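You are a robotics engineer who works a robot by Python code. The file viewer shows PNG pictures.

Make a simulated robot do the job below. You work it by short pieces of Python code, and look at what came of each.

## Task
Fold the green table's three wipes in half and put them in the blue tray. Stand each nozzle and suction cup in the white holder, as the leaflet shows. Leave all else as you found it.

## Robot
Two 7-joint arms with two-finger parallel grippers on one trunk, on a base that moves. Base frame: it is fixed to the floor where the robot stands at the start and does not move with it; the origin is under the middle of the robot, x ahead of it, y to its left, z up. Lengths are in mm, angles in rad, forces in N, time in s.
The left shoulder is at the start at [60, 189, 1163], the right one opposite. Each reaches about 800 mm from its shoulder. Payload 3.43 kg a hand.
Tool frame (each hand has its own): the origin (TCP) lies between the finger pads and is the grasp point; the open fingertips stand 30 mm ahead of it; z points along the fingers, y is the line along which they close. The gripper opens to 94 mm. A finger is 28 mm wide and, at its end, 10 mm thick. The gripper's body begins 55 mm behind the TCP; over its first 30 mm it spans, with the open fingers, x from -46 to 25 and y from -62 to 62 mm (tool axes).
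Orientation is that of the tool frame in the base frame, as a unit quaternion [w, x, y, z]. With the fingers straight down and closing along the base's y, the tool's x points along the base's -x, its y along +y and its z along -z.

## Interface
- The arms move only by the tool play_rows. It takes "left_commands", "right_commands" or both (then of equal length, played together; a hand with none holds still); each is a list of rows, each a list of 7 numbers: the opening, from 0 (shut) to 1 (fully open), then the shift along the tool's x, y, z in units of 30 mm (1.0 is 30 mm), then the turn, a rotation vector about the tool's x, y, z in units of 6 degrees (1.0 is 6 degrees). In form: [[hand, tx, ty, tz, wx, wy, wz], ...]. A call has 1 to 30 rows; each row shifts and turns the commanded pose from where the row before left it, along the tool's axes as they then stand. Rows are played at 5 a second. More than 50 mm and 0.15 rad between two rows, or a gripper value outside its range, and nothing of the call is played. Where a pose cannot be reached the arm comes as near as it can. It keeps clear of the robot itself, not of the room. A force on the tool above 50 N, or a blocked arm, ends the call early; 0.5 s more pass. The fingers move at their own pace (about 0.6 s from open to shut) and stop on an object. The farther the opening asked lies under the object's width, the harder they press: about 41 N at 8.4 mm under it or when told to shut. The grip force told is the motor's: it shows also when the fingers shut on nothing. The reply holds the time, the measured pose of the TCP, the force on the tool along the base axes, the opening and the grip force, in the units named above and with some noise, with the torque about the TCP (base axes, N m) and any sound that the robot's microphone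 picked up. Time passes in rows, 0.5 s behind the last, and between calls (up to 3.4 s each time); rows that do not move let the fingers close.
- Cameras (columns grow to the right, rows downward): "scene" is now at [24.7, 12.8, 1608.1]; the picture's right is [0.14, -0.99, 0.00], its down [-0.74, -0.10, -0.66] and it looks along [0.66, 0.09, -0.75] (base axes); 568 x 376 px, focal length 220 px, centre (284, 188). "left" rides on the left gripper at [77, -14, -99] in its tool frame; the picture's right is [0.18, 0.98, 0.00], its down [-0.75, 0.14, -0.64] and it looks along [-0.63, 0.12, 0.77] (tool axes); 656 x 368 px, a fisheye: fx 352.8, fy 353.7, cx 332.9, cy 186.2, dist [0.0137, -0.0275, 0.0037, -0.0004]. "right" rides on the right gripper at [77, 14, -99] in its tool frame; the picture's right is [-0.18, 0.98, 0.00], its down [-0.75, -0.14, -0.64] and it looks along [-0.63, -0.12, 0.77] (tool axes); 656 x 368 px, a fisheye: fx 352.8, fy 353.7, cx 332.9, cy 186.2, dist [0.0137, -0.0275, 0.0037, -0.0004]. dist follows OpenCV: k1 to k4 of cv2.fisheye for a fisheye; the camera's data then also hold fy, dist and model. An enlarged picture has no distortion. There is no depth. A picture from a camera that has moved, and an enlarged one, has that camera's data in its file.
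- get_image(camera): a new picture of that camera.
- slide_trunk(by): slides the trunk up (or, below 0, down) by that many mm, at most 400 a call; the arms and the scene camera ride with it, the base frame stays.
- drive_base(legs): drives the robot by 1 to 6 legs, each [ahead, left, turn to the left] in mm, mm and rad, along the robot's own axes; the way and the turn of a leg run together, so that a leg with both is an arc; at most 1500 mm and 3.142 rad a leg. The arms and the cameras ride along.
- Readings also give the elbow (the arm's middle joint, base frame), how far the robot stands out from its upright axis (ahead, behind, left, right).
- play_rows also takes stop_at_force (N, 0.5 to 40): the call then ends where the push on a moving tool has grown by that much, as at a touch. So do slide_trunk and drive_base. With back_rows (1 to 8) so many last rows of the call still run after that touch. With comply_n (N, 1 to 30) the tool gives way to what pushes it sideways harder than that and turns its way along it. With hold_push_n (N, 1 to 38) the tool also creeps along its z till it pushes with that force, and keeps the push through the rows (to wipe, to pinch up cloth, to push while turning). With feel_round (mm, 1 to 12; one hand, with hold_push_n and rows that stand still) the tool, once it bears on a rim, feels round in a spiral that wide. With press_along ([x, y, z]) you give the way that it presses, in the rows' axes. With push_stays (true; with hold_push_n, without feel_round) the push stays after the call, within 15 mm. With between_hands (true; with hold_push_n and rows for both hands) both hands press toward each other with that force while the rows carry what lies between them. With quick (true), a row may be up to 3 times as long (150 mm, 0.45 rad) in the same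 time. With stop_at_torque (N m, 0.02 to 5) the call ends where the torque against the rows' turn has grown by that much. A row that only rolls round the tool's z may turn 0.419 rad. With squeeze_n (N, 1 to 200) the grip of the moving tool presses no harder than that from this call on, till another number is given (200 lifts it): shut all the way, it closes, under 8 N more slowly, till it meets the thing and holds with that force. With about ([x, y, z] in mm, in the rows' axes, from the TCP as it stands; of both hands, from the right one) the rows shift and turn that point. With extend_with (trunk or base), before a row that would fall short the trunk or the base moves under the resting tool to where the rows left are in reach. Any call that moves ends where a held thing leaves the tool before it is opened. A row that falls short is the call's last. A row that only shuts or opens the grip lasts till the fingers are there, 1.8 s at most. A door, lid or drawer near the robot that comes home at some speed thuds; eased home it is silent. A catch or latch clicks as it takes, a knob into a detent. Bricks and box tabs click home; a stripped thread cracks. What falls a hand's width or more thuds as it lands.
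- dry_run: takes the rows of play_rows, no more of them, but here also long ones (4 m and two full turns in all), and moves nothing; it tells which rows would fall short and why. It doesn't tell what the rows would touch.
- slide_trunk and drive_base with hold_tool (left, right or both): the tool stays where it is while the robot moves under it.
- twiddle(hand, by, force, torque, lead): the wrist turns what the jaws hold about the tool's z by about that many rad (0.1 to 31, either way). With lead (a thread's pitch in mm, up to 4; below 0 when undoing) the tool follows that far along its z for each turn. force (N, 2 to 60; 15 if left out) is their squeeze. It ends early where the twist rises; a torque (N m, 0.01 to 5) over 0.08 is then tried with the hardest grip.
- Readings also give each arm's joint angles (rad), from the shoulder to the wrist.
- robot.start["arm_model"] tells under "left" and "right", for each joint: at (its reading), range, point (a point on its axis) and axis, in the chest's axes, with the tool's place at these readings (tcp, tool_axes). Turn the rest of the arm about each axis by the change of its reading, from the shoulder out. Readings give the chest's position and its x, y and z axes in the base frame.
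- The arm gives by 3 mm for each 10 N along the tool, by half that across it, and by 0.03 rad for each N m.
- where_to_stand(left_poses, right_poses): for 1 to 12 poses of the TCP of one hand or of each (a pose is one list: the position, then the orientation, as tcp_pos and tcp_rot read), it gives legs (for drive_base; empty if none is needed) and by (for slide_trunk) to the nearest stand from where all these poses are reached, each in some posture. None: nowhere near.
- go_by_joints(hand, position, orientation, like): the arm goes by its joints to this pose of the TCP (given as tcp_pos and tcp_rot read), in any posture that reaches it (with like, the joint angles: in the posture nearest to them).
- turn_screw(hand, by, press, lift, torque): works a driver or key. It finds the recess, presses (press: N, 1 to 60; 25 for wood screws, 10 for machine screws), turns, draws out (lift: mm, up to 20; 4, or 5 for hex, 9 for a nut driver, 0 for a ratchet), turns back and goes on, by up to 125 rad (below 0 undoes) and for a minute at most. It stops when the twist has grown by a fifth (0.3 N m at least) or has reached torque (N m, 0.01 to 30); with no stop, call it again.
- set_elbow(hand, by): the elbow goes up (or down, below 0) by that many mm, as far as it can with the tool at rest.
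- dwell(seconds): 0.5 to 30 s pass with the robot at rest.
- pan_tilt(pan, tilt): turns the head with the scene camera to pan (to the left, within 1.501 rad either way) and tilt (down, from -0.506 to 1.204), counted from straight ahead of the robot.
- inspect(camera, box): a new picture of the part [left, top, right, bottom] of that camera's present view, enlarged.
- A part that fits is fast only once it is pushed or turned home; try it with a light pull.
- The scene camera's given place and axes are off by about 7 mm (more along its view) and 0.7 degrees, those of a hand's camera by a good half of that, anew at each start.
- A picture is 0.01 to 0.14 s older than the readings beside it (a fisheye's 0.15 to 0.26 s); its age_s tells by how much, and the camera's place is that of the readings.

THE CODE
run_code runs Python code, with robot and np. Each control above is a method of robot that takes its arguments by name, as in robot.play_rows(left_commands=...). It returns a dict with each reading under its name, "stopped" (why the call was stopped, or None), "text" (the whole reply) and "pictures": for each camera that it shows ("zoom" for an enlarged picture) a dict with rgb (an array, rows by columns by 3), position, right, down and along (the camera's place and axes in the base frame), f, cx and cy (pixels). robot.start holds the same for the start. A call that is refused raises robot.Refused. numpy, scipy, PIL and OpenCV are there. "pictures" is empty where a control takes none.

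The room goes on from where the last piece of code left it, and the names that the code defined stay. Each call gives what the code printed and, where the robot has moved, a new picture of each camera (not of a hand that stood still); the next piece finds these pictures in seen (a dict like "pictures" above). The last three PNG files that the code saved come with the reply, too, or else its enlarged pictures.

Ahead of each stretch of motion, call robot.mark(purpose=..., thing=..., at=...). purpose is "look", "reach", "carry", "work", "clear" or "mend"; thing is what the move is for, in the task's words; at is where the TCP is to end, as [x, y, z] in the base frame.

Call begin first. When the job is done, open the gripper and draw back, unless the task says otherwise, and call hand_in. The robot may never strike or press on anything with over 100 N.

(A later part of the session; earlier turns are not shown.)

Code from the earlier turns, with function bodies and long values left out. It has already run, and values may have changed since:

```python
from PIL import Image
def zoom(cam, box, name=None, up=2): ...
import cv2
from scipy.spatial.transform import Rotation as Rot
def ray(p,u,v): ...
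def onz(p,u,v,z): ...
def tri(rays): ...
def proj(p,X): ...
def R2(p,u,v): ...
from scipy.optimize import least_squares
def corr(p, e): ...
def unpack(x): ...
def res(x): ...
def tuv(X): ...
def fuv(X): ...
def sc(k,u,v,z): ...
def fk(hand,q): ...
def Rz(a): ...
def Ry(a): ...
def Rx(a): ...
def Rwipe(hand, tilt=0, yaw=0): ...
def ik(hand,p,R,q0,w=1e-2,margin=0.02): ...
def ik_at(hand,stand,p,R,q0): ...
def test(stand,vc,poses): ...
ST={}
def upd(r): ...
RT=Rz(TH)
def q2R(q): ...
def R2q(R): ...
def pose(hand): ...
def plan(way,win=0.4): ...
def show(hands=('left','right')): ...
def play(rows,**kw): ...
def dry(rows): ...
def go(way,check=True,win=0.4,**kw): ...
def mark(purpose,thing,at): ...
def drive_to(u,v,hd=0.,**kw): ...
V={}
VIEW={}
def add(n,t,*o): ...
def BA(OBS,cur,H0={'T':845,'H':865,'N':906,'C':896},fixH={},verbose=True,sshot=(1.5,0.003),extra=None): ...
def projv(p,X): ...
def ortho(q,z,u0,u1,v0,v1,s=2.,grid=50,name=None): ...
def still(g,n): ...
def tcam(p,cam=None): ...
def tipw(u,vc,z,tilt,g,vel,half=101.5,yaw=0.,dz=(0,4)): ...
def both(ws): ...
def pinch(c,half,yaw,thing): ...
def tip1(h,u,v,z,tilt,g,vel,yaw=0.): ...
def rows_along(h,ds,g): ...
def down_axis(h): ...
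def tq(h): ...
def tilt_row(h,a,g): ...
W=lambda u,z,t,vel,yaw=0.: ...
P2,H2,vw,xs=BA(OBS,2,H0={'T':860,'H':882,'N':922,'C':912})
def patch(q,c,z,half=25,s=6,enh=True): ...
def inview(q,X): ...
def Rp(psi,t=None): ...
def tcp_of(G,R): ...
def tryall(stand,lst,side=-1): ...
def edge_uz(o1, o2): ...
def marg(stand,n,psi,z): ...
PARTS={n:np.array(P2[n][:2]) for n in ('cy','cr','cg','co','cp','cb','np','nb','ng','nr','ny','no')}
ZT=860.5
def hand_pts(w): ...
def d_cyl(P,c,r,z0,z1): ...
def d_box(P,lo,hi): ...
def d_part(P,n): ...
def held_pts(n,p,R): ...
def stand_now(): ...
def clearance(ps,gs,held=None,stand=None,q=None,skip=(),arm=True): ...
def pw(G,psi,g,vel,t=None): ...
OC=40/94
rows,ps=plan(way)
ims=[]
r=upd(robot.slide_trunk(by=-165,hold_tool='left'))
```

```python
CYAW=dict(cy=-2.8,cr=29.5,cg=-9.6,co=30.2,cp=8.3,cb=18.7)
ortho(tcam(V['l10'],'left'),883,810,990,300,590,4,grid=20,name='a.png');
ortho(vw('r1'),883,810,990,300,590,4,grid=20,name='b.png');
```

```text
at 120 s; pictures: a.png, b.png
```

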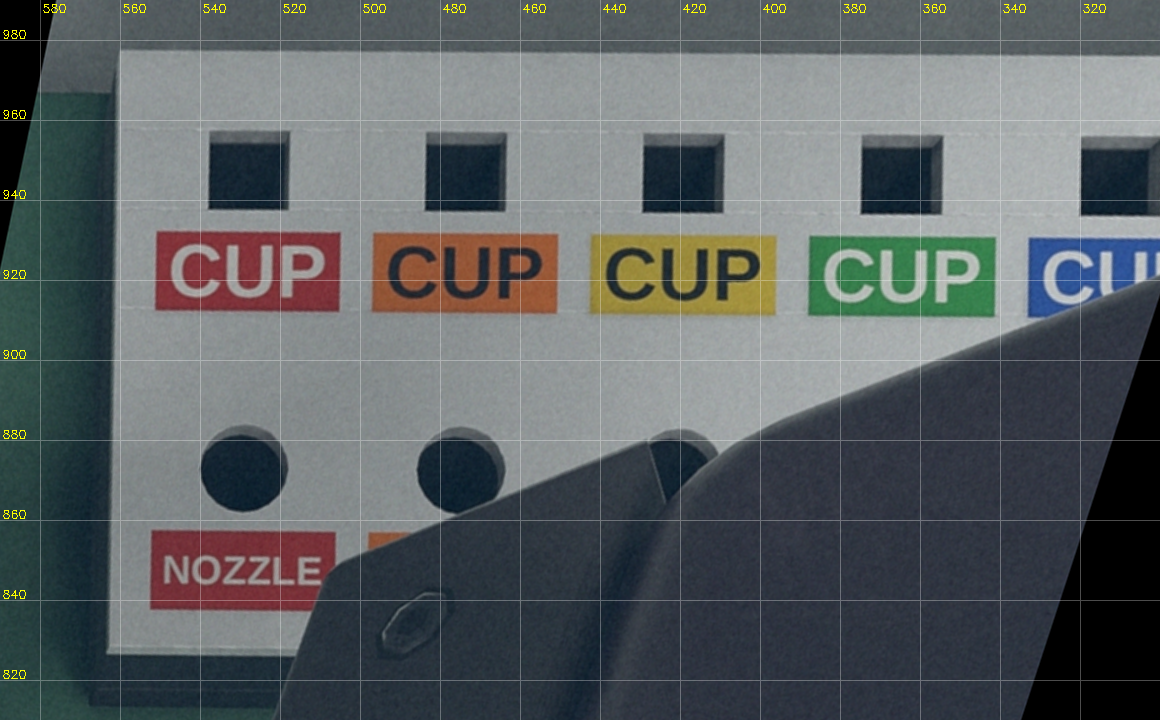

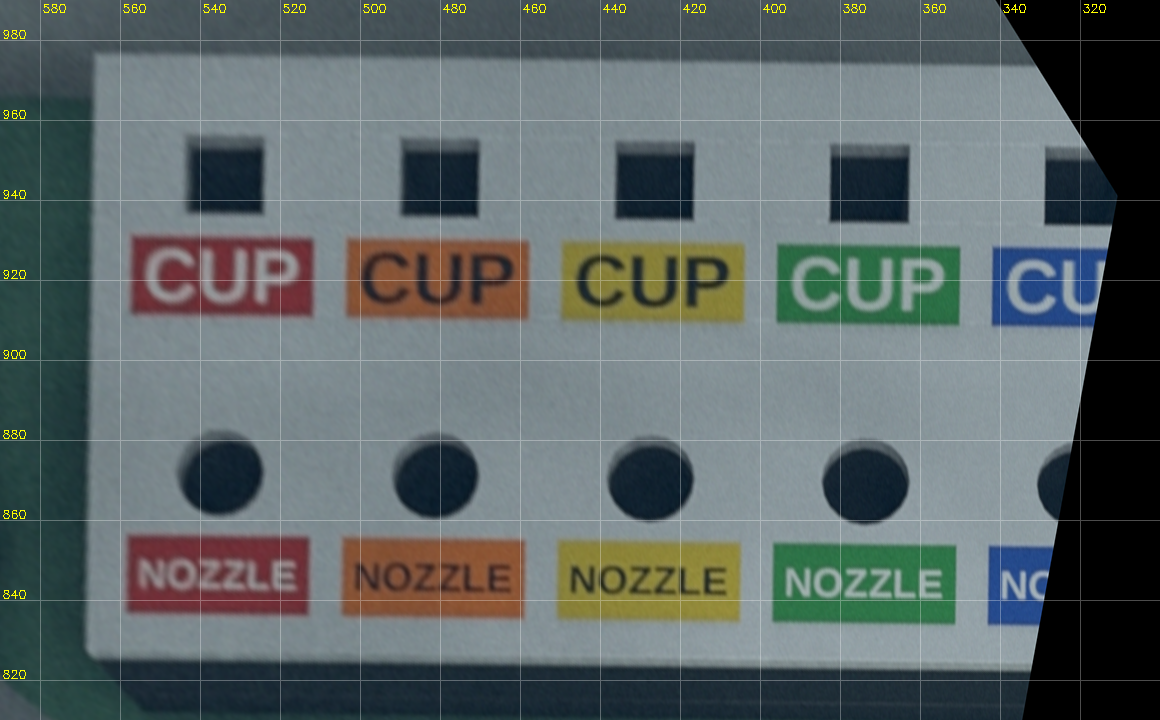

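```python
HM=dict(pitch=54.0,sq=19.7,lc=-25.3,ln=-100.2,la=19.7,lb=46.0,an=-74.7,dn=21.7)
def holder_edges(M):
    E=[] # a,b,na,nb,kind  (normal points to the white side)
    def rect(ca,cb,sa,sb,kind):
        for t in np.linspace(-.38,.38,int(sb/4)+2):
            E.append((ca+sa/2,cb+t*sb,1,0,kind));E.append((ca-sa/2,cb+t*sb,-1,0,kind))
        for t in np.linspace(-.34,.34,int(round(sa/4))+1):
            E.append((ca+t*sa,cb+sb/2,0,1,kind));E.append((ca+t*sa,cb-sb/2,0,-1,kind))
    for i in range(6):
        b_=-M['pitch']*i
        rect(0,b_,M['sq'],M['sq'],1);rect(M['lc'],b_,M['la'],M['lb'],0);rect(M['ln'],b_,M['la'],M['lb'],0)
        for t in np.arange(20)*np.pi/10: E.append((M['an']+M['dn']/2*np.cos(t),b_+M['dn']/2*np.sin(t),np.cos(t),np.sin(t),1))
    return np.array(E)
HE=holder_edges(HM)
HO=np.array([946.2,533.6,883.]);HY=np.radians(-0.85)
def hX(ab,x):
    "holder coords -> table axes; x: du,dv,dz,yaw,roll,pitch about the camera's foot"
    P=np.c_[ab,np.zeros(len(ab))]
    Rr=Rot.from_rotvec([x[4],x[5],0]).as_matrix()@Rz(HY+x[3])
    return (P-HPIV)@Rr.T+Rz(HY)@HPIV+HO+x[:3]
HPIV=np.array([-40.,-135,0])
def samp(q,X):
    uv=projv(q,X).astype(np.float32);sh=uv.shape[:-1];uv=uv.reshape(sh[0],-1,2)
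    ok=(uv[...,0]>2)&(uv[...,1]>2)&(uv[...,0]<q['im'].shape[1]-3)&(uv[...,1]<q['im'].shape[0]-3)
    return cv2.remap(q['im'],uv[...,0],uv[...,1],cv2.INTER_LINEAR).reshape(*sh,3),ok.reshape(sh)
def find_edges(q,x,rng,E=None):
    E=HE if E is None else E
    s=np.linspace(rng+1.2,-rng-1.2,int((2*rng+2.4)/.1)+1)
    ab=E[:,None,:2]+s[None,:,None]*E[:,None,2:4]
    X=hX(ab.reshape(-1,2),x).reshape(len(E),len(s),3);C,ok=samp(q,X)
    out=C[:,:6].mean(1);inn=C[:,-6:].mean(1)
    lum=out.mean(1);chroma=(out.max(1)-out.min(1))/(lum+1)
    good=ok.all(1)&(chroma<.25)
    white=np.percentile(lum[good],75) if good.any() else 100
    il=inn.mean(1);ic=(inn.max(1)-inn.min(1))/(il+1)
    good&=(lum>.68*white)&np.where(E[:,4]==1,il<.42*lum,ic>.42)
    n3=hX(E[:,:2]+E[:,2:4],x)-hX(E[:,:2],x)
    good&=(E[:,4]==0)|(((q['position']-hX(E[:,:2],x))*n3).sum(1)>3)
    d=inn-out;t=((C-out[:,None])*d[:,None]).sum(2)/((d*d).sum(1)[:,None]+1e-6)
    k=np.argmax(t>.5,1).clip(1,len(s)-1);i=np.arange(len(E))
    pos=s[k-1]+(s[k]-s[k-1])*(.5-t[i,k-1])/(t[i,k]-t[i,k-1]+1e-9)
    good&=(np.abs(pos)<rng)&(t[i,(k-8).clip(0)]<.33)&(t[i,(k+8).clip(0,len(s)-1)]>.67)
    return good,projv(q,hX(E[:,:2]+pos[:,None]*E[:,2:4],x))
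def prep(q):
    q=dict(q);q['im']=cv2.GaussianBlur(q['rgb'].astype(np.float32),(0,0),.7);return q
def plane_ab(q,uv,x):
    o=hX(np.zeros((1,2)),x)[0];ea=hX(np.array([[1.,0]]),x)[0]-o;eb=hX(np.array([[0,1.]]),x)[0]-o;n=np.cross(ea,eb)
    d=np.outer((uv[:,0]-q['cx'])/q['f'],q['right'])+np.outer((uv[:,1]-q['cy'])/q['f'],q['down'])+q['along']
    P=q['position']+d*(((o-q['position'])@n)/(d@n))[:,None]-o
    return np.c_[P@ea,P@eb]
def fit_holder(q,x0=None,search=12,free=(6,6,4,.02,.012,.012)):
    q=prep(q);x=np.zeros(6) if x0 is None else np.array(x0,float);best=(-1e9,x)
    if search:
        Xo=hX(HE[:,:2]+2*HE[:,2:4],x);Xi=hX(HE[:,:2]-1.5*HE[:,2:4],x)
        for du in np.arange(-search,search+.1,1.):
            for dv in np.arange(-search,search+.1,1.):
                co,ok=samp(q,(Xo+[du,dv,0])[:,None]);ci,ok2=samp(q,(Xi+[du,dv,0])[:,None])
                sc_=(np.clip(co.min(2)-ci.min(2),-50,50)*(ok&ok2)).sum()
                if sc_>best[0]: best=(sc_,x+[du,dv,0,0,0,0])
        x=best[1]
    for rng in (2.,1.3,.9,.9):
        good,uv=find_edges(q,x,rng);E=HE[good];uv=uv[good]
        f=lambda y:np.r_[((plane_ab(q,uv,y)-E[:,:2])*E[:,2:4]).sum(1)/.15,y/np.array(free)]
        s=least_squares(f,x,loss='cauchy',x_scale=np.array(free));x=s.x
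    r_=s.fun[:-6]*.15
    return x,dict(n=int(good.sum()),rms=float(np.sqrt(np.mean(np.clip(r_,-.6,.6)**2))),E=E,r=r_,uv=uv,q=q)
np.set_printoptions(precision=3,suppress=True)
FITS={}
for k,q in (('l10',tcam(V['l10'],'left')),('r1',vw('r1')),('s8',tcam(V['s8'],'scene')),('l1',vw('l1')),('b',vw('b'))):
    x,inf=fit_holder(q);FITS[k]=(x,inf);E,r_=inf['E'],inf['r']
    print(k,x,inf['n'],round(inf['rms'],2))
    for nm,m in (('cuplab',(E[:,4]==0)&(E[:,0]>-50)),('nozlab',(E[:,4]==0)&(E[:,0]<-50)),('sq',(E[:,4]==1)&(E[:,0]>-50))):
        print('   ',nm,[round(float(np.median(r_[m&(E[:,2]==na)&(E[:,3]==nb)])),2) if (m&(E[:,2]==na)&(E[:,3]==nb)).any() else None for na,nb in ((1,0),(-1,0),(0,1),(0,-1))],end='')
    m=(E[:,4]==1)&(E[:,0]<-50);print('  round',np.median(r_[m]).round(2) if m.any() else None)
```

```text
l10 [ 0.746 -5.569  1.503 -0.002 -0.008  0.002] 277 0.14
    cuplab [0.03, 0.13, -0.11, -0.01]    nozlab [0.12, 0.02, -0.11, -0.03]    sq [None, -0.03, 0.34, None]  round 0.04
r1 [ 1.227  0.942 -0.81   0.    -0.001 -0.001] 435 0.12
    cuplab [-0.04, 0.0, -0.09, -0.16]    nozlab [-0.04, -0.0, -0.09, -0.13]    sq [None, -0.22, 0.14, 0.02]  round -0.19
s8 [ 0.551  0.792 -0.999 -0.002 -0.001  0.001] 588 0.11
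    cuplab [-0.01, 0.08, -0.02, -0.15]    nozlab [0.02, 0.04, -0.09, -0.09]    sq [None, -0.16, None, 0.08]  round -0.12
l1 [ 0.607 -0.17  -0.211  0.004  0.003  0.001] 152 0.13
    cuplab [-0.04, 0.02, -0.2, -0.01]    nozlab [-0.05, -0.04, -0.02, -0.38]    sq [None, -0.21, 0.08, None]  round -0.0
b [-0.17   0.756  0.034 -0.003 -0.001  0.001] 566 0.13
    cuplab [-0.04, 0.03, -0.04, -0.24]    nozlab [-0.04, -0.02, -0.12, -0.14]    sq [None, -0.11, None, 0.08]  round -0.08
at 120 s; pictures: none, as the robot has not moved
```

```python
np.set_printoptions(precision=2,suppress=True)
r=upd(robot.slide_trunk(by=-55));print([l for l in r['text'].split('\n') if 'reach' in l],r['stopped']);show()
def mv(way,held=None,skip=(),run=True,minc=2.5,win=0.4,**kw):
    rows,ps=plan({'left':way},win);cl,qs=clearance(ps['left'],[r[0] for r in rows['left']],held,skip=skip)
    t=dry(rows);print(len(rows['left']),'rows',cl,'q_end',qs[-1].round(2),'' if 'every row is in reach' in t else t)
    bad=[k for k,v in cl.items() if v[0]<(8 if k=='shelf' else -2 if k=='-ikerr' else minc)]
    if not run: return None
    if bad or 'every row is in reach' not in t: raise RuntimeError('not run: %s'%bad)
    r=play(rows,**kw);show(['left']);return r
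def fwd(psi): return np.array([np.cos(np.radians(psi)),np.sin(np.radians(psi)),0])
def G3(n,z): return np.array([*PARTS[n],z],float)
ZC=ZT+46;ZN=ZT+42
psi=82
r=mv([pw(G3('cr',ZC+30)-38*fwd(psi),psi,OC,130)])
V['p']=zoom('left',[250,0,440,190],'a.png',1)
```

```text
[] None
left uvz [661.1 627.7 961.3] z-axis [0.221, 0.604, -0.765] F [ 0.9  0.7 -0.3] w 40.9 gf 0.0 elbow [ 414.  425. 1287.] q [ 0.37 -0.21  0.65  1.92 -1.12  0.56 -1.37]
right uvz [732.2 -29.4 961.6] z-axis [0.421, -0.002, -0.907] F [-0.1 -0.3 -0.2] w 31.0 gf 0.1 elbow [ 416.   12. 1289.] q [ 0.18 -0.21  0.62  1.83  0.17  0.48 -1.88]
base uv [291.8 211.1] hd 0.002 chest z 1002.3 out [470.0, 260.0, 450.0, 350.0] t 121.7
8 rows {'-ikerr': (-0.0, 7), 'shelf': (137.1, 0)} q_end [ 0.74 -0.01  0.6   1.76 -1.12  0.47 -1.5 ] 
left joints allow a turn about the tool's z of: [1.571, -4.712]
left uvz [617.  754.9 951. ] z-axis [0.092, 0.633, -0.769] F [ 0.8  0.5 -0.1] w 40.9 gf 0.0 elbow [ 440.  481. 1281.] q [ 0.74  0.04  0.52  1.82 -1.17  0.46 -1.45]
base uv [291.8 211.1] hd 0.002 chest z 1005.6 out [470.0, 260.0, 580.0, 350.0] t 123.8
at 124 s; pictures: scene, right, left, a.png
```

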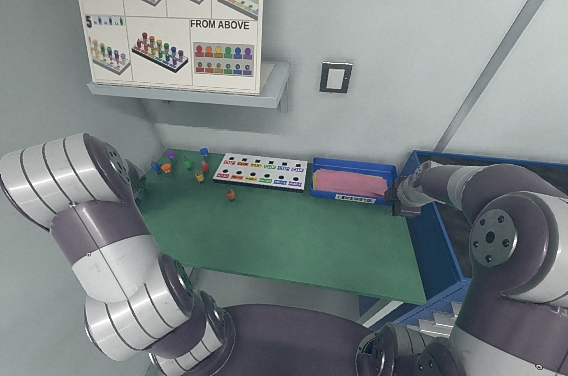

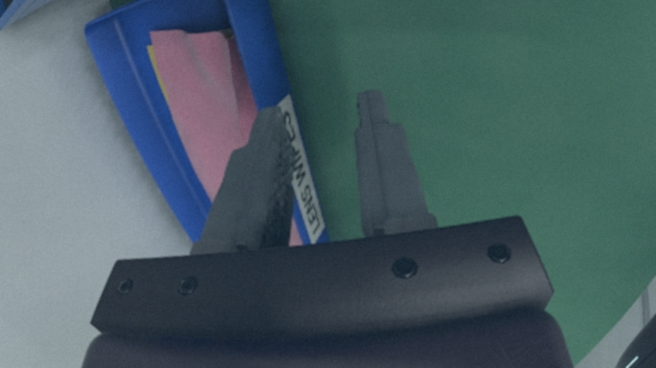

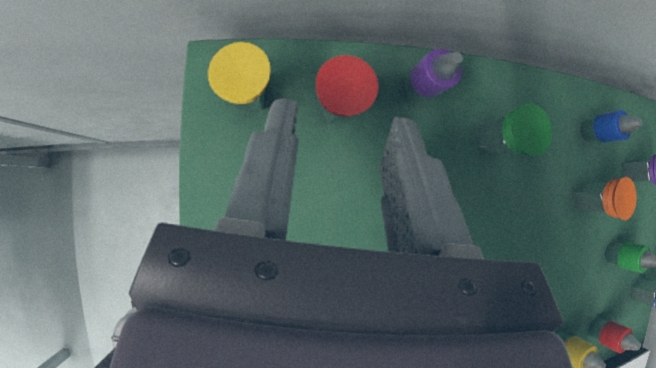

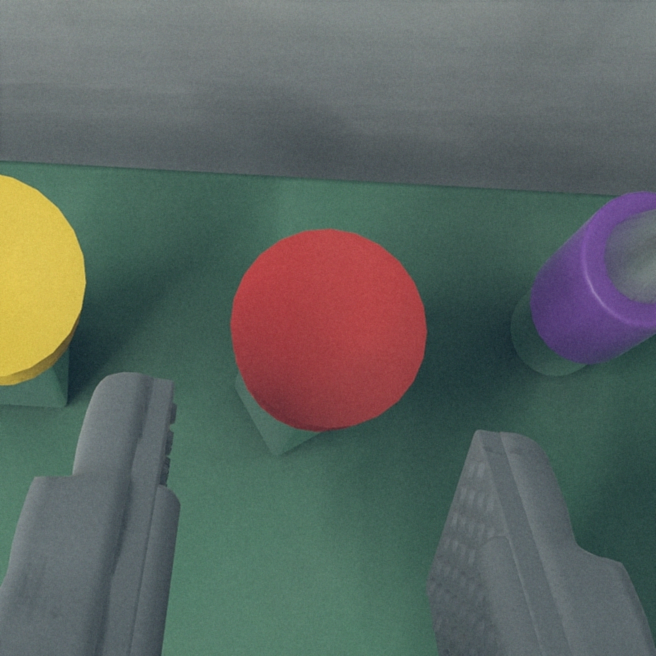

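```python
def fit_circle(q,c,z,r0,rng=5,name=None,inner=None):
    q=prep(q);c=np.array(c[:2],float);r_=r0;th=np.arange(72)*np.pi/36;D=np.c_[np.cos(th),np.sin(th)]
    for rg in (rng,2.,1.2,1.0):
        s=np.arange(-rg-.8,rg+.8,.08)
        X=np.concatenate([c+(r_+s)[None,:,None]*D[:,None],np.full((72,len(s),1),z)],2);C,ok=samp(q,X)
        g=np.linalg.norm(C[:,6:]-C[:,:-6],axis=2);k=g.argmax(1);pos=r_+s[k+3];P=c+pos[:,None]*D
        m=ok.all(1)&(g.max(1)>6)
        so=least_squares(lambda y:np.r_[(np.linalg.norm(P[m]-y[:2],axis=1)-y[2])/.15,(y[2]-r0)/.5],[*c,r_],loss='cauchy');c,r_=so.x[:2],so.x[2]
    inl=int((np.abs(so.fun[:-1])<2).sum())
    if name:
        im=q['rgb'].astype(np.uint8).copy()
        for uv in projv(q,np.c_[c+r_*D,np.full(72,z)]): cv2.circle(im,(int(round(uv[0])),int(round(uv[1]))),1,(255,255,255),-1)
        Image.fromarray(im).save(name)
    return c,r_,inl
q=tcam(V['p'],'left');p,R=pose('left')
c,r_,inl=fit_circle(q,PARTS['cr'],ZT+52,16,8,'a.png');print(c,r_,inl,'map',PARTS['cr'])
for u,v in ((174,380),(476,431)):
    o,d_=ray(q,u,v);ot=R.T@(o-p);dt=R.T@d_;print('finger corner in tool frame (z=30)',ot+dt*(30-ot[2])/dt[2],'(x=14)',ot+dt*(14-ot[0])/dt[0])
print('cam in tool',R.T@(q['position']-p))
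print('foot',[onz(q,u,v,ZT) for u,v in ((279,456),(236,380),(320,432))])
```

```text
[626.27 801.93] 16.03223275333809 61 map [624.08 805.13]
finger corner in tool frame (z=30) [ 13.98 -20.63  30.  ] (x=14) [ 14.   -20.63  29.97]
finger corner in tool frame (z=30) [13.65 22.25 30.  ] (x=14) [14.   22.05 29.3 ]
cam in tool [  81.97  -17.94 -105.13]
foot [array([623.78, 789.75, 860.5 ]), array([614.91, 805.5 , 860.5 ]), array([632.52, 794.87, 860.5 ])]
at 124 s; pictures: a.png
```

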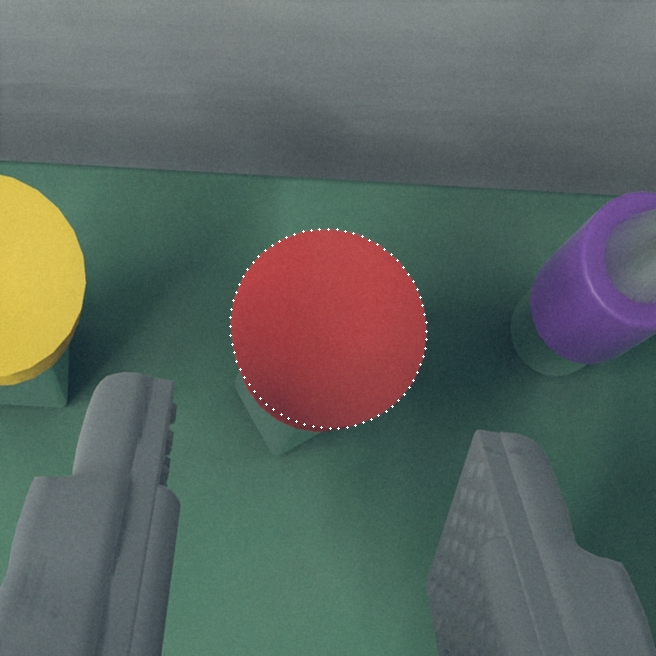

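```python
DY=-0.8
def lcam(p):
    q=tcam(p,'left');q['position']=q['position']+DY*pose('left')[1][:,1];return q
def look_part(n,z=None,r0=None,rng=6,name='a.png',half=95):
    z=(ZT+52 if n[0]=='c' else ZT+43) if z is None else z;r0=r0 or (16 if n[0]=='c' else 12)
    full=lcam(robot.get_image(camera='left')['pictures']['left']);uv=proj(full,[*PARTS[n],z])
    box=[max(0,uv[0]-half),max(0,uv[1]-half),min(656,uv[0]+half),min(368,uv[1]+half)]
    q=lcam(zoom('left',[int(b_) for b_ in box]));c,r_,inl=fit_circle(q,PARTS[n],z,r0,rng,name)
    p,R=pose('left');print(n,'centre',c,'r',round(r_,2),'inl',inl,'was',PARTS[n],'in tool',R.T@(np.array([*c,z])-p))
    return c,q
PARTS['cr']=c+DY*R[:2,1];PARTS['cy']=PARTS['cy']+[1.5,-3.2];PARTS['np']=PARTS['np']+[1.5,-3.2]
r=mv([pw(G3('cr',ZC+8)-8*fwd(psi),psi,OC,70),pw(G3('cr',ZC),psi,OC,35)])
c,q=look_part('cr',rng=3)
```

```text
7 rows {'-ikerr': (-0.0, 6), 'cr': (4.0, 6), 'cy': (5.2, 6), 'np': (13.6, 6), 'shelf': (156.7, 0)} q_end [ 0.79  0.15  0.58  1.68 -1.26  0.41 -1.39] 
left joints allow a turn about the tool's z of: [1.745, -4.887]
left uvz [623.7 789.7 922.1] z-axis [0.091, 0.639, -0.764] F [0.5 0.9 0. ] w 40.9 gf 0.0 elbow [ 460.  512. 1259.] q [ 0.79  0.14  0.58  1.69 -1.27  0.41 -1.37]
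base uv [291.8 211.1] hd 0.002 chest z 1005.6 out [470.0, 260.0, 610.0, 350.0] t 125.5
cr centre [624.81 801.78] r 15.85 inl 72 was [625.48 802.04] in tool [ 3.06 -0.62 15.14]
at 126 s; pictures: scene, left, a.png
```

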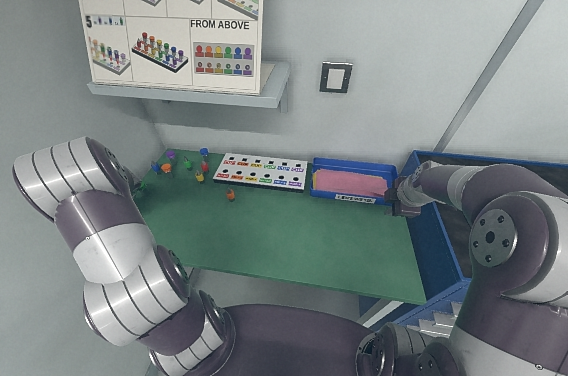

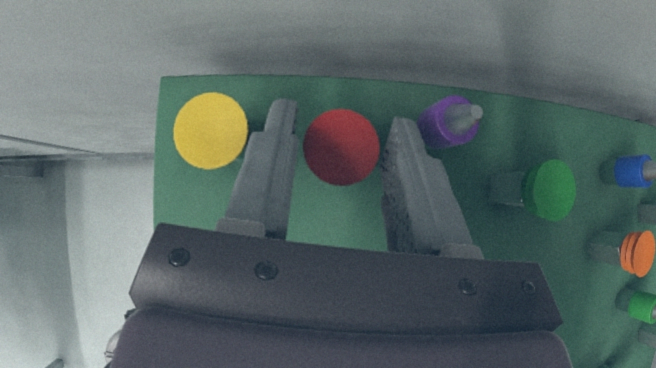

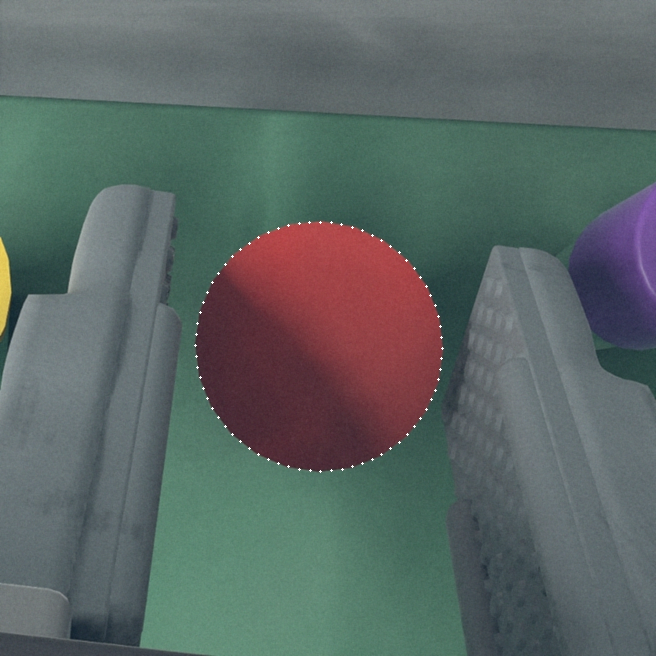

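```python
def inhand(n,name='b.png'):
    "top disc (cup) or sleeve top (nozzle) of the held part, in the tool frame"
    p,R=pose('left');G=p+20*R[:,2];z=G[2]+HOLD['dz']
    q=lcam(zoom('left',[270,70,420,220]));c,r_,inl=fit_circle(q,G,z,16 if n[0]=='c' else 12,3,name)
    t=R.T@(np.array([*c,z])-p);print('in hand',t,'r',round(r_,2),'inl',inl);return t,r_
HOLD={}
def grab(n,force=25):
    p,R=pose('left');HOLD.clear();HOLD.update(n=n,R=R.copy(),dz=(ZT+52 if n[0]=='c' else ZT+43)-(p+20*R[:,2])[2],down=R.T@np.array([0,0,-1.]),zg=(p+20*R[:,2])[2])
    r=play({'left':still(0,1)},squeeze_n=force);print('w',ST['left_grip_width'],'gf',ST['left_grip_force'],'F',RT.T@np.array(ST['left_contact_force']))
grab('cr');inhand('cr','a.png')
mark('carry','red suction cup',tcp_of([946,534,ZC+2],Rp(52)))
r=mv([pw(G3('cr',ZC+14),psi,0,40),pw(G3('cr',ZC+36)-25*fwd(psi),psi,0,70)],held='cr')
t,r_=inhand('cr')
c=zoom('scene',[115,150,210,213],'c.png')
```

```text
left joints allow a turn about the tool's z of: [1.745, -4.887]
w 29.8 gf 22.8 F [0.77 0.21 0.2 ]
in hand [ 2.71  0.04 14.85] r 15.9 inl 58
7 rows {'-ikerr': (-0.0, 6), 'cy': (9.4, 0), 'np': (17.7, 0), 'shelf': (150.0, 6)} q_end [ 0.75  0.07  0.49  1.79 -1.13  0.46 -1.5 ] 
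left joints allow a turn about the tool's z of: [1.571, -4.887]
left uvz [620.7 764.1 957.8] z-axis [0.088, 0.639, -0.764] F [ 0.3  0.6 -0.3] w 29.8 gf 22.7 elbow [ 442.  485. 1281.] q [ 0.74  0.06  0.49  1.8  -1.14  0.47 -1.49]
base uv [291.8 211.1] hd 0.002 chest z 1005.6 out [470.0, 260.0, 580.0, 350.0] t 128.2
in hand [ 2.94 -0.09 15.05] r 15.91 inl 54
at 128 s; pictures: scene, left, a.png, b.png, c.png
```

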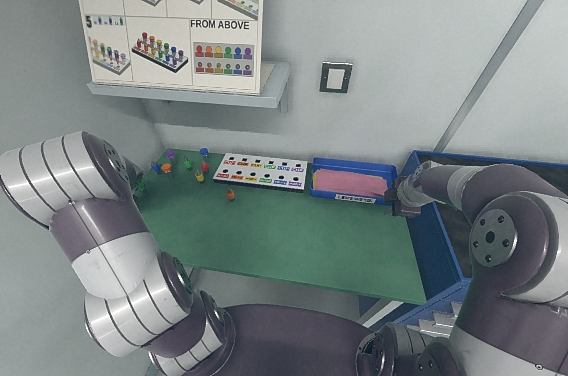

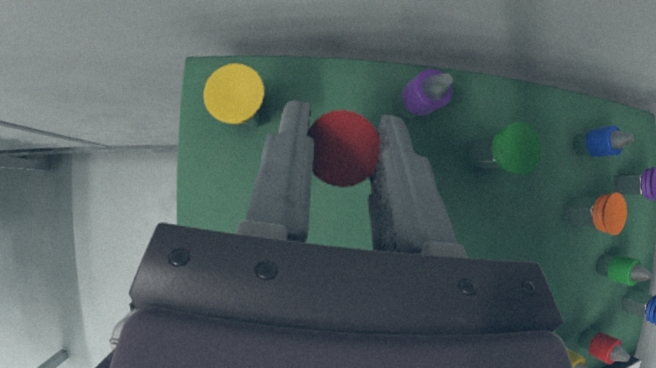

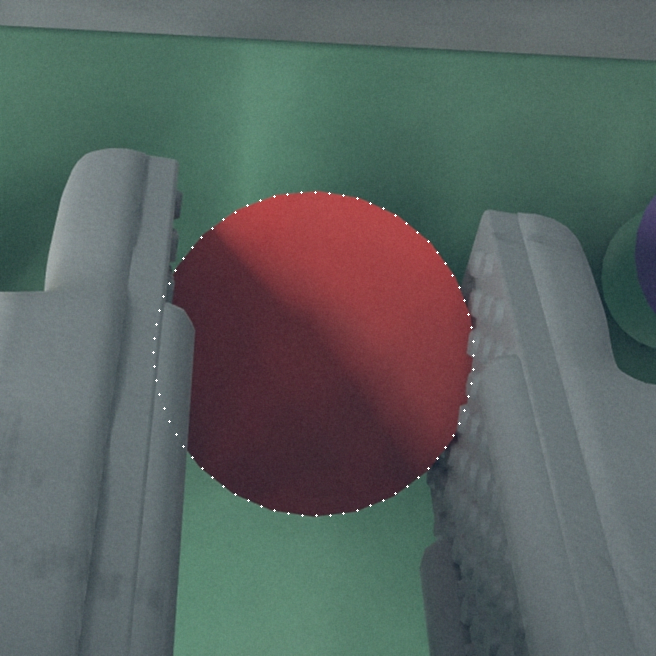

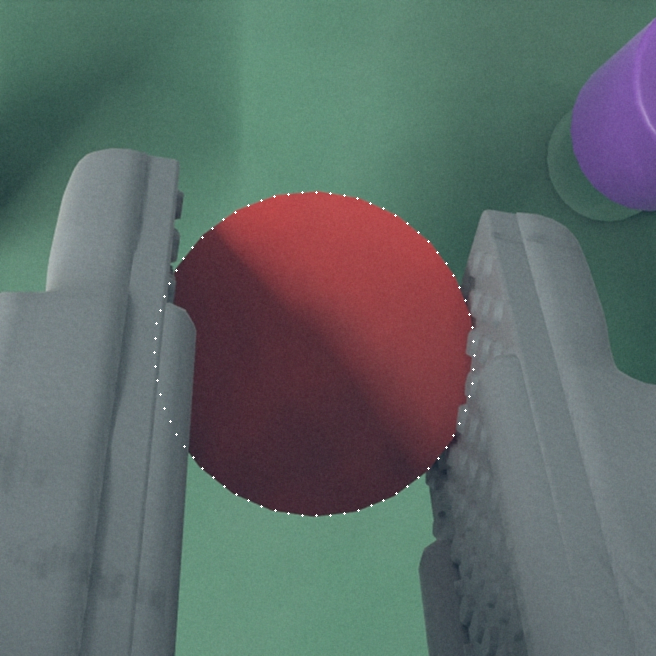

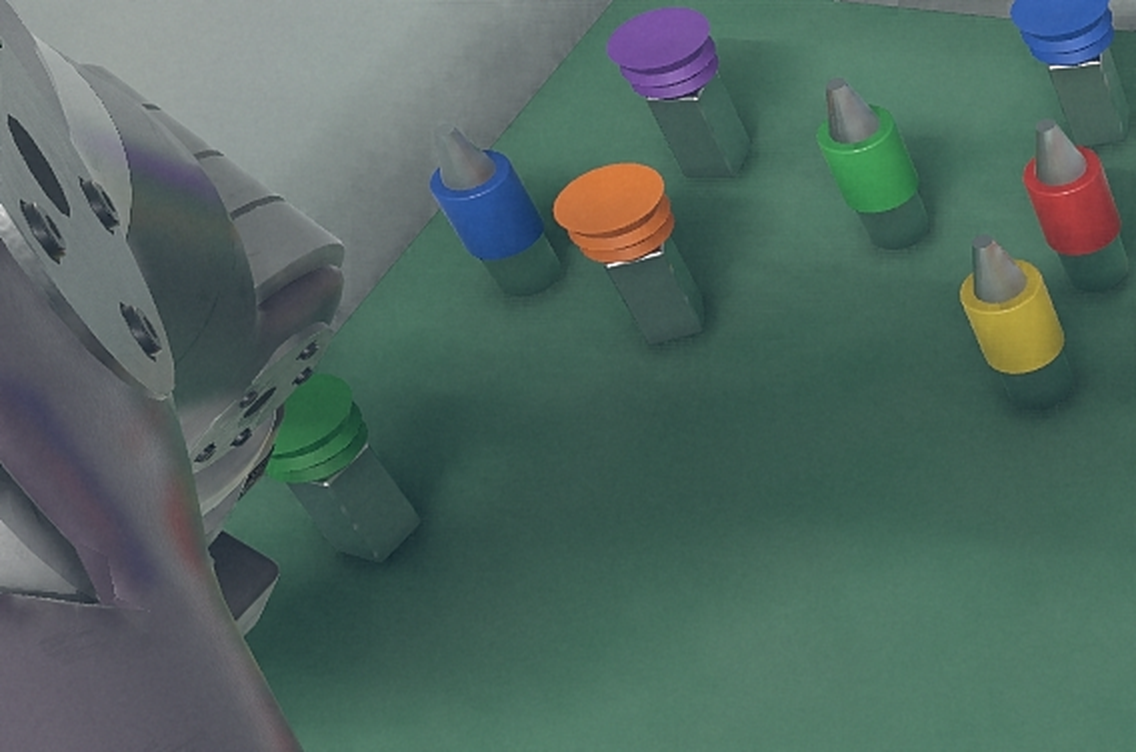

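```python
HOLD['t']=t
def Rheld(dpsi): return Rz(np.radians(dpsi))@HOLD['R']
def hw(G,dpsi,vel,g=0):
    R=Rheld(dpsi);return (tcp_of(G,R),R,g,vel)
def hole_ab(n):
    i='roygbp'.index(n[1]);return np.array([0. if n[0]=='c' else HM['an'],-54.*i])
XH=np.zeros(6)
def hole_uv(n): return hX(hole_ab(n)[None],XH)[0]
def measure(n,name='a.png',search=9):
    "foot of the held part against its hole, by the hand camera"
    p,R=pose('left');q=lcam(zoom('left',[110,0,590,250]))
    x,inf=fit_holder(q,np.r_[XH[:2],0,0,0,0],search=search)
    top=p+R@HOLD['t'];foot=top+R@HOLD['down']*(52 if n[0]=='c' else 43)
    h=hX(hole_ab(n)[None],x)[0];nrm=Rot.from_rotvec([x[4],x[5],0]).apply([0,0,1.])
    foot_true=top-nrm*(52 if n[0]=='c' else 43)
    def land(f_): return f_-nrm*((f_-h)@nrm)
    e1=land(foot)-h;e2=land(foot_true)-h
    im=q['rgb'].astype(np.uint8).copy()
    for uv in projv(q,hX(HE[:,:2],x)): cv2.circle(im,(int(round(uv[0])),int(round(uv[1]))),1,(0,90,255),-1)
    for uv in inf['uv']: cv2.circle(im,(int(round(uv[0])),int(round(uv[1]))),1,(255,255,0),-1)
    Image.fromarray(im).save(name)
    print('holder x',x[:3].round(2),np.degrees(x[3:]).round(2),'n',inf['n'],'rms',round(inf['rms'],2),'| foot-hole',e1[:2].round(2),'(plumb',e2[:2].round(2),') height',round(float((foot-h)@nrm),1))
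    return dict(x=x,e1=e1,e2=e2,h=float((foot-h)@nrm),n=inf['n'])
D=-0.85-CYAW['cr'];ZH=ZC+33;h=hole_uv('cr')
r=mv([hw([715,635,ZH+4],-8,170),hw([800,548,ZH+2],-20,170),hw([905,533,ZH],D,140),hw([h[0],h[1],ZH],D,70)],held='cr')
t,r_=inhand('cr');m=measure('cr')
c=zoom('scene',[190,130,285,193],'c.png')
```

```text
18 rows {'shelf': (-1.1, 17), '-ikerr': (-0.0, 17), 'held-holder': (10.5, 17), 'wall': (22.8, 17)} q_end [ 0.04  0.69  0.21  1.14 -0.78  0.77 -1.79] 
Traceback (most recent call last):
  File "code70", line 26, in <module>
    r=mv([hw([715,635,ZH+4],-8,170),hw([800,548,ZH+2],-20,170),hw([905,533,ZH],D,140),hw([h[0],h[1],ZH],D,70)],held='cr')
  File "code66", line 9, in mv
    if bad or 'every row is in reach' not in t: raise RuntimeError('not run: %s'%bad)
                                                ^^^^^^^^^^^^^^^^^^^^^^^^^^^^^^^^^^^^^
RuntimeError: not run: ['shelf']
at 128 s; pictures: scene
```

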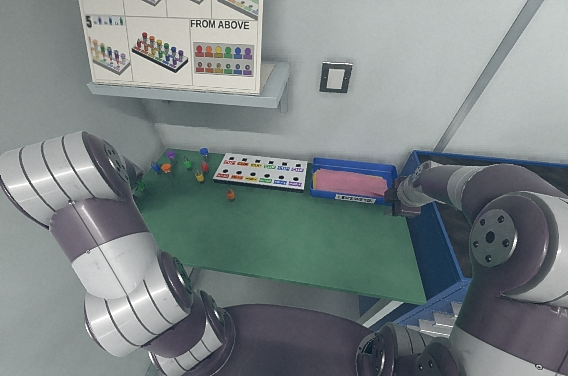

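```python
qs=tcam(zoom('scene',[380,130,530,230]),'scene');im=cv2.resize(qs['rgb'].astype(np.uint8),None,fx=2,fy=2,interpolation=cv2.INTER_CUBIC)
st=stand_now();J=fk('right',np.array(ST['right_joint angles']))[2]@Rz(st[2]).T+[st[0],st[1],st[3]]
ax=(J[5]-J[4])/np.linalg.norm(J[5]-J[4])
for s in (0,50,100,150,200):
    C=J[5]-s*ax;rad=43+np.clip(s-60,0,200)*.09;uv=proj(qs,C)*2;d=(C-qs['position'])@qs['along']
    cv2.circle(im,(int(uv[0]),int(uv[1])),int(2*qs['f']*rad/d),(255,255,0),1)
Image.fromarray(im).save('a.png')
def evalpose(n,psi,z,zc,t=None):
    R=Rp(psi,t);p=tcp_of([P2[n][0],P2[n][1],z],R);stand=(st[0],st[1],st[2],zc)
    q0=np.array([0,.5,.25,1.3,-.6,.5,-2.2]);q0[0]=np.arctan2(p[1]-205*R[1,2]-400,p[0]-205*R[0,2]-352)
    q,ep,er=ik_at('left',stand,p,R,q0)
    if ep>1.5 or er>.01: return '--'
    cl,_=clearance([(p,R)],[.4],stand=stand,q=q);return '%d|%.2f/%.1f'%(cl['shelf'][0],q[5],q[6])
lst=[('hc0',52,ZC+30),('hc1',19,ZC+30),('hc2',15,ZC+30),('hc3',9,ZC+30),('cb',47,ZC+30),('hc4',28,ZC+30),('cp',38,ZC+30),('hc5',29,ZC+30)]
print([l[0] for l in lst])
for zc in (1005,975,950,925): print(zc,[evalpose(*l,zc) for l in lst])
for zc in (1005,975,950): print('t47',zc,[evalpose(*l,zc,np.radians(47)) for l in lst])
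```

```text
['hc0', 'hc1', 'hc2', 'hc3', 'cb', 'hc4', 'cp', 'hc5']
1005 ['1|0.78/-1.8', '14|0.34/-2.4', '16|0.34/-2.4', '17|0.33/-2.4', '6|0.61/-2.2', '23|0.70/-1.8', '31|0.47/-2.9', '51|0.82/-1.8']
975 ['10|0.84/-1.9', '21|0.41/-2.5', '22|0.41/-2.5', '24|0.40/-2.5', '16|0.67/-2.2', '29|0.76/-1.9', '37|0.55/-2.9', '56|0.88/-1.8']
950 ['18|0.89/-1.9', '27|0.47/-2.6', '28|0.47/-2.5', '29|0.46/-2.6', '24|0.73/-2.3', '35|0.81/-1.9', '42|0.62/-3.0', '61|0.93/-1.9']
925 ['26|0.94/-2.0', '33|0.54/-2.7', '34|0.54/-2.6', '35|0.53/-2.6', '31|0.80/-2.3', '41|0.86/-2.0', '47|0.70/-3.0', '--']
t47 1005 ['15|0.74/-1.6', '38|0.24/-2.0', '40|0.26/-2.0', '43|0.25/-2.0', '21|0.51/-1.8', '43|0.67/-1.6', '46|0.24/-2.7', '68|0.79/-1.5']
t47 975 ['23|0.78/-1.6', '41|0.27/-2.1', '44|0.29/-2.1', '46|0.27/-2.1', '28|0.55/-1.9', '49|0.71/-1.6', '52|0.31/-2.8', '73|0.83/-1.6']
t47 950 ['30|0.82/-1.7', '46|0.31/-2.3', '48|0.32/-2.2', '50|0.31/-2.2', '36|0.59/-2.0', '54|0.74/-1.7', '58|0.38/-2.9', '78|0.87/-1.7']
at 128 s; pictures: a.png
```

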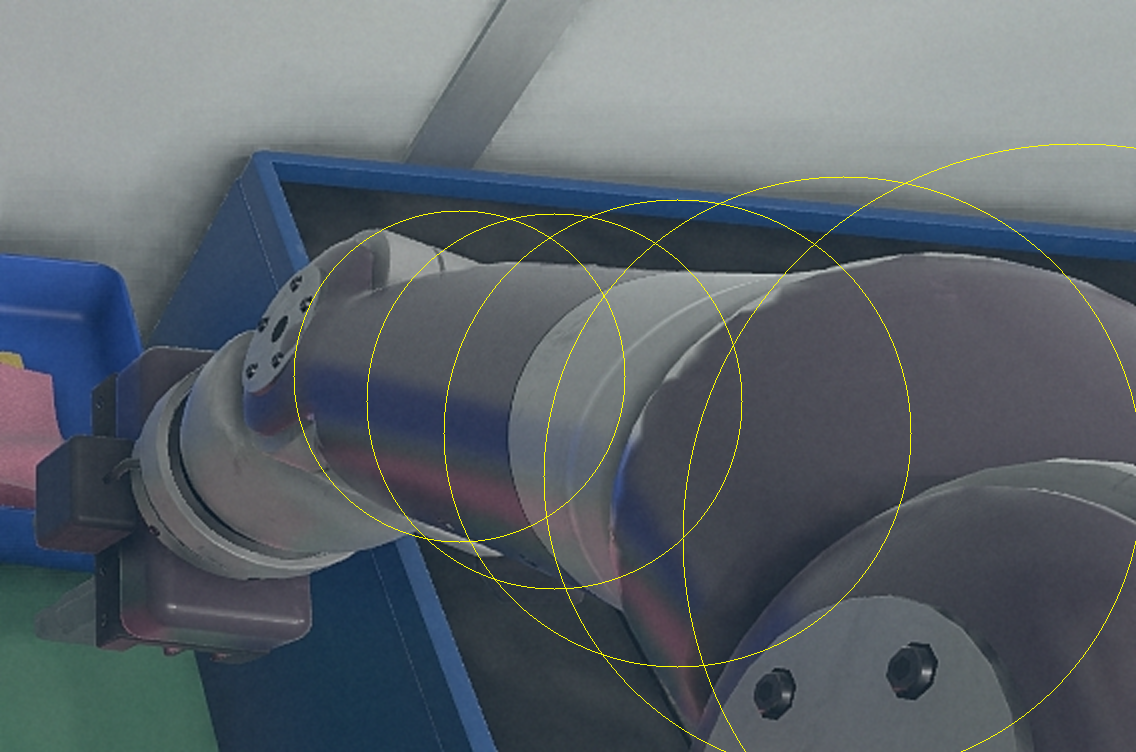

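```python
import inspect as _i
def clearance(ps,gs,held=None,stand=None,q=None,skip=(),arm=True):
    stand=stand or stand_now();q=np.array(ST['left_joint angles']) if q is None else q;res={};qs=[]
    def put(k,d,i):
        if k not in res or d<res[k][0]: res[k]=(round(float(d),1),i)
    for i,((p,R),g) in enumerate(zip(ps,gs)):
        w=(32 if held[0]=='c' else 24) if held else g*94
        P=hand_pts(w)@R.T+p
        put('holder',d_box(P,(818,230,850),(978,569,883)).min(),i)
        if held:
            Hp=held_pts(held,p,R);P=np.vstack([P,Hp]);put('held-holder',d_box(Hp,(818,230,850),(978,569,883)).min(),i)
        put('wall',min(1000-P[:,0].max(),855-P[:,1].max()),i)
        for n in PARTS:
            if n!=held and n not in skip: put(n,d_part(P,n),i)
        q,ep,er=ik_at('left',stand,p,R,q);qs.append(q);put('-ikerr',-(ep+200*er),i)
        J=fk('left',q)[2]@Rz(stand[2]).T+[stand[0],stand[1],stand[3]]
        ax=(J[5]-J[4])/np.linalg.norm(J[5]-J[4]);s=np.linspace(0,260,14)
        C=J[5]-np.outer(s,ax);rad=np.interp(s,[0,40,100,260],[46,38,39,58])
        C=np.vstack([C,p+R@[82,-14,-105]]);rad=np.r_[rad,30]
        put('shelf',(d_box(C,(772,308,1206),(1010,830,1700))-rad).min(),i)
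    return {k:v for k,v in sorted(res.items(),key=lambda kv:kv[1][0]) if (v[0]<25 or k=='shelf') and not (k=='-ikerr' and v[0]>-.5)},qs
r=upd(robot.slide_trunk(by=-38,hold_tool='left'));print([l for l in r['text'].split('\n') if 'reach' in l],r['stopped']);show()
ZH=ZC+31
r=mv([hw([715,635,ZH+4],-8,170),hw([800,548,ZH+2],-20,170),hw([905,533,ZH],D,140),hw([h[0],h[1],ZH],D,70)],held='cr')
t,r_=inhand('cr');m=measure('cr')
c=zoom('scene',[190,115,285,178],'c.png')
```

```text
[] None
left uvz [620.7 764.6 958.3] z-axis [0.088, 0.641, -0.763] F [ 0.7  0.6 -0.5] w 29.8 gf 22.8 elbow [ 430.  473. 1255.] q [ 0.74  0.02  0.45  1.77 -0.96  0.52 -1.7 ]
right uvz [731.6 -29.2 923.7] z-axis [0.421, -0.002, -0.907] F [-0.  -0.7 -0.2] w 31.0 gf 0.2 elbow [ 415.   12. 1251.] q [ 0.18 -0.26  0.72  1.77  0.16  0.48 -1.88]
base uv [291.8 211.1] hd 0.002 chest z 970.2 out [470.0, 260.0, 580.0, 350.0] t 129.7
18 rows {'held-holder': (8.5, 17), 'shelf': (18.8, 17), 'wall': (22.8, 17)} q_end [ 0.04  0.66  0.2   1.08 -0.72  0.84 -1.88] 
left joints allow a turn about the tool's z of: [1.047, -4.887]
left uvz [936.8 521.  952.1] z-axis [0.4, 0.504, -0.766] F [ 0.3  0.7 -0.4] w 29.8 gf 23.2 elbow [ 588.  409. 1173.] q [ 0.03  0.64  0.2   1.09 -0.71  0.85 -1.89]
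base uv [291.8 211.1] hd 0.002 chest z 964.0 out [680.0, 260.0, 340.0, 350.0] t 133.7
in hand [ 2.85  0.23 14.97] r 15.89 inl 52
holder x [ 3.16 -2.28  0.7 ] [ 0.12 -0.06  0.79] n 48 rms 0.19 | foot-hole [-5.12 -1.05] (plumb [-5.73 -1.05] ) height 7.4
at 134 s; pictures: scene, right, left, b.png, a.png, c.png
```

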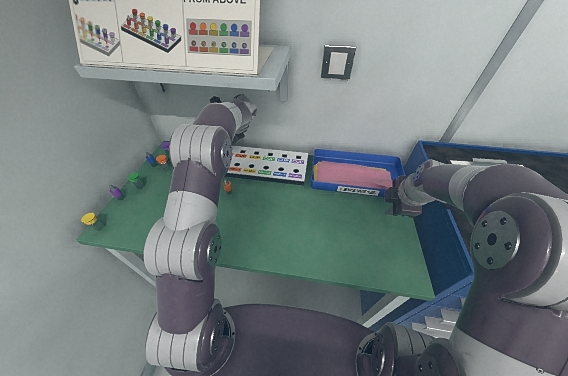

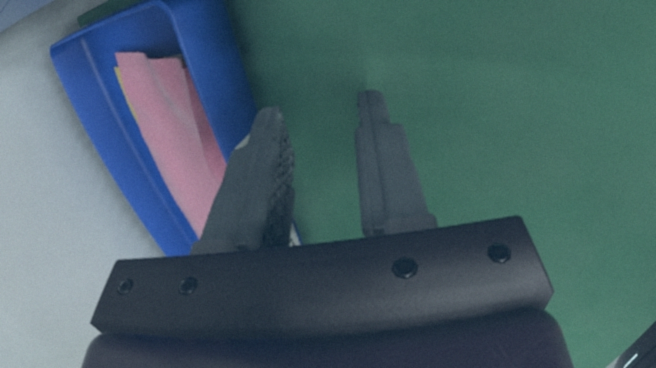

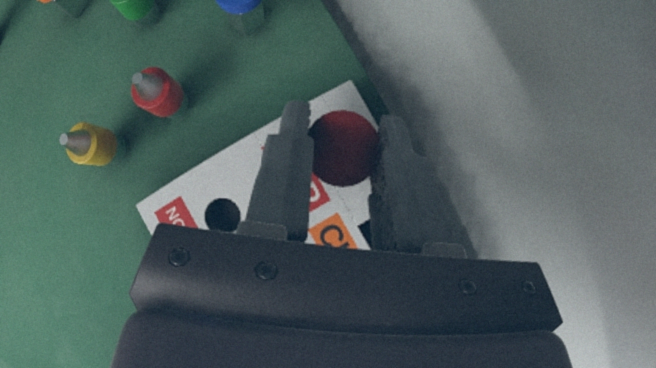

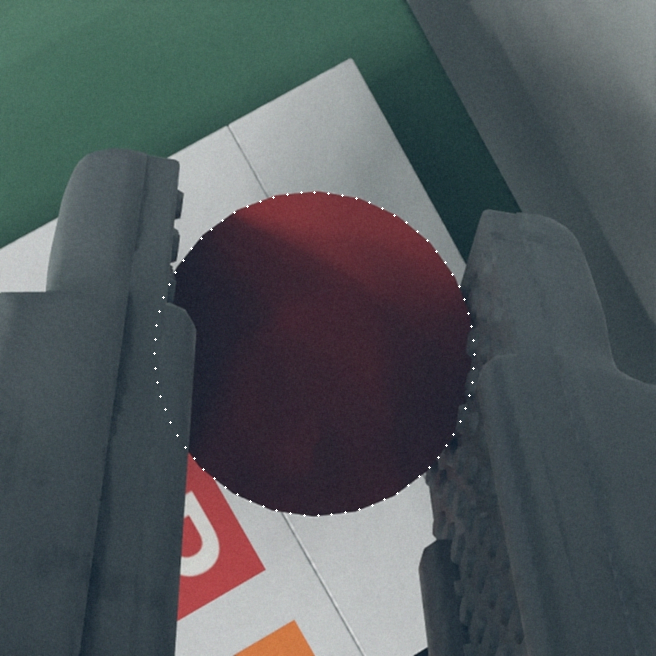

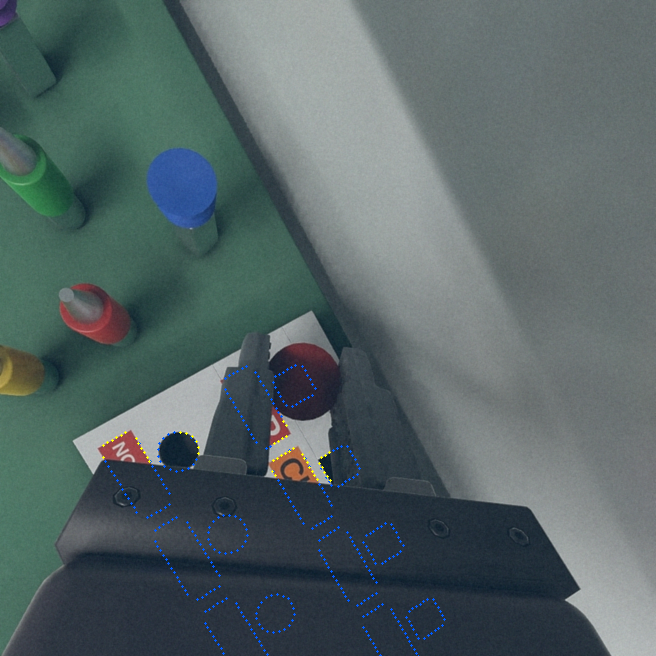

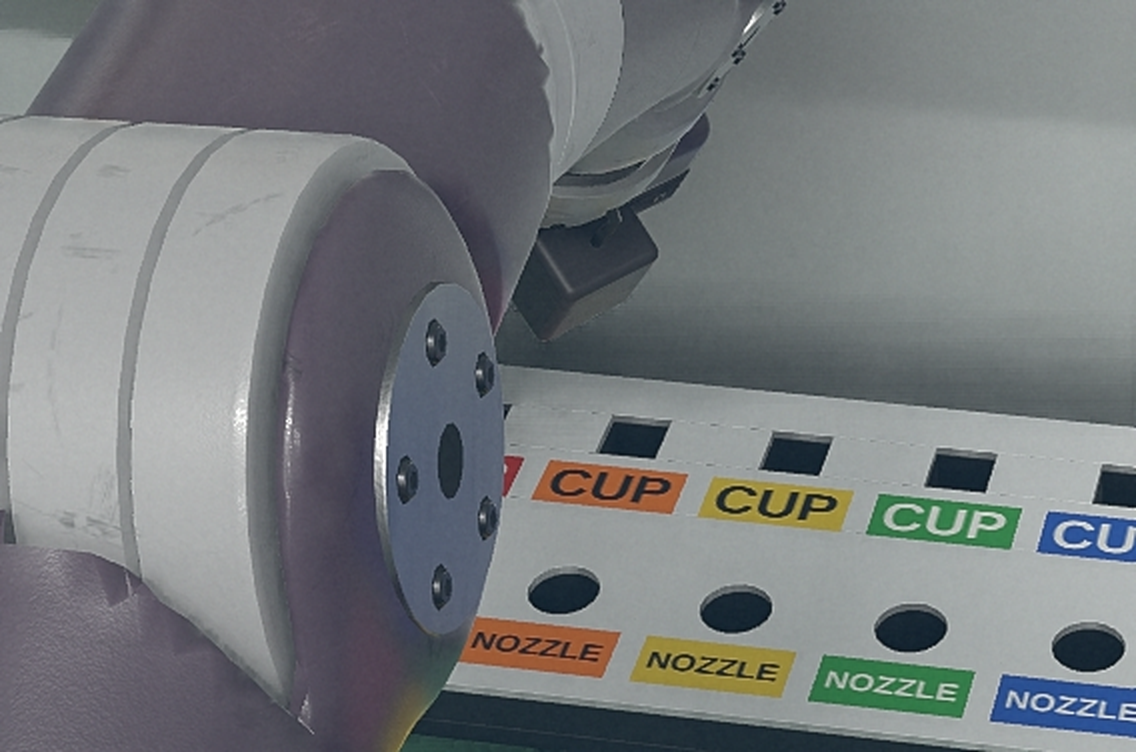

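```python
def outline(af,bl,an_,br):
    E=[(af,b_,-1,0,2) for b_ in np.arange(28,-300,-4.)]+[(a_,bl,0,-1,2) for a_ in np.arange(26,-117,-4.)]
    return np.array(E+[(an_,b_,1,0,2) for b_ in np.arange(28,-300,-4.)]+[(a_,br,0,1,2) for a_ in np.arange(26,-117,-4.)])
def find_edges(q,x,rng,E=None):
    E=HE if E is None else E
    s=np.linspace(rng+1.2,-rng-1.2,int((2*rng+2.4)/.1)+1)
    ab=E[:,None,:2]+s[None,:,None]*E[:,None,2:4]
    X=hX(ab.reshape(-1,2),x).reshape(len(E),len(s),3);C,ok=samp(q,X)
    out=C[:,:6].mean(1);inn=C[:,-6:].mean(1)
    lum=out.mean(1);chroma=(out.max(1)-out.min(1))/(lum+1)
    good=ok.all(1)&(chroma<.25)
    white=np.percentile(lum[good],85) if good.any() else 100
    il=inn.mean(1);ic=(inn.max(1)-inn.min(1))/(il+1)
    good&=(lum>.66*white)&np.where(E[:,4]==1,il<.42*lum,np.where(E[:,4]==2,il<.75*lum,ic>.42))
    n3=hX(E[:,:2]+E[:,2:4],x)-hX(E[:,:2],x)
    good&=(E[:,4]==0)|(((q['position']-hX(E[:,:2],x))*n3).sum(1)>3)
    d=inn-out;t=((C-out[:,None])*d[:,None]).sum(2)/((d*d).sum(1)[:,None]+1e-6)
    k=np.argmax(t>.5,1).clip(1,len(s)-1);i=np.arange(len(E))
    pos=s[k-1]+(s[k]-s[k-1])*(.5-t[i,k-1])/(t[i,k]-t[i,k-1]+1e-9)
    good&=(np.abs(pos)<rng)&(t[i,(k-8).clip(0)]<.33)&(t[i,(k+8).clip(0,len(s)-1)]>.67)
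    return good,projv(q,hX(E[:,:2]+pos[:,None]*E[:,2:4],x))
EO=outline(30.2,32.6,-119.7,-302.6)
for k,(x,inf) in FITS.items():
    g_,uv=find_edges(inf['q'],x,1.5,EO);E=EO[g_];ab=plane_ab(inf['q'],uv[g_],x)
    print(k,[(nm,round(float(np.median(ab[m,j])),2),int(m.sum())) for nm,m,j in (('far',E[:,2]==-1,0),('left',E[:,3]==-1,1),('near',E[:,2]==1,0),('right',E[:,3]==1,1)) if m.any()])
```

```text
l10 [('far', 29.96, 68)]
r1 [('far', 30.0, 58), ('left', 33.01, 36)]
s8 [('far', 30.1, 82), ('left', 32.98, 36)]
l1 [('far', 30.09, 33)]
b [('far', 29.98, 82), ('left', 32.96, 36)]
at 134 s; pictures: none, as the robot has not moved
```

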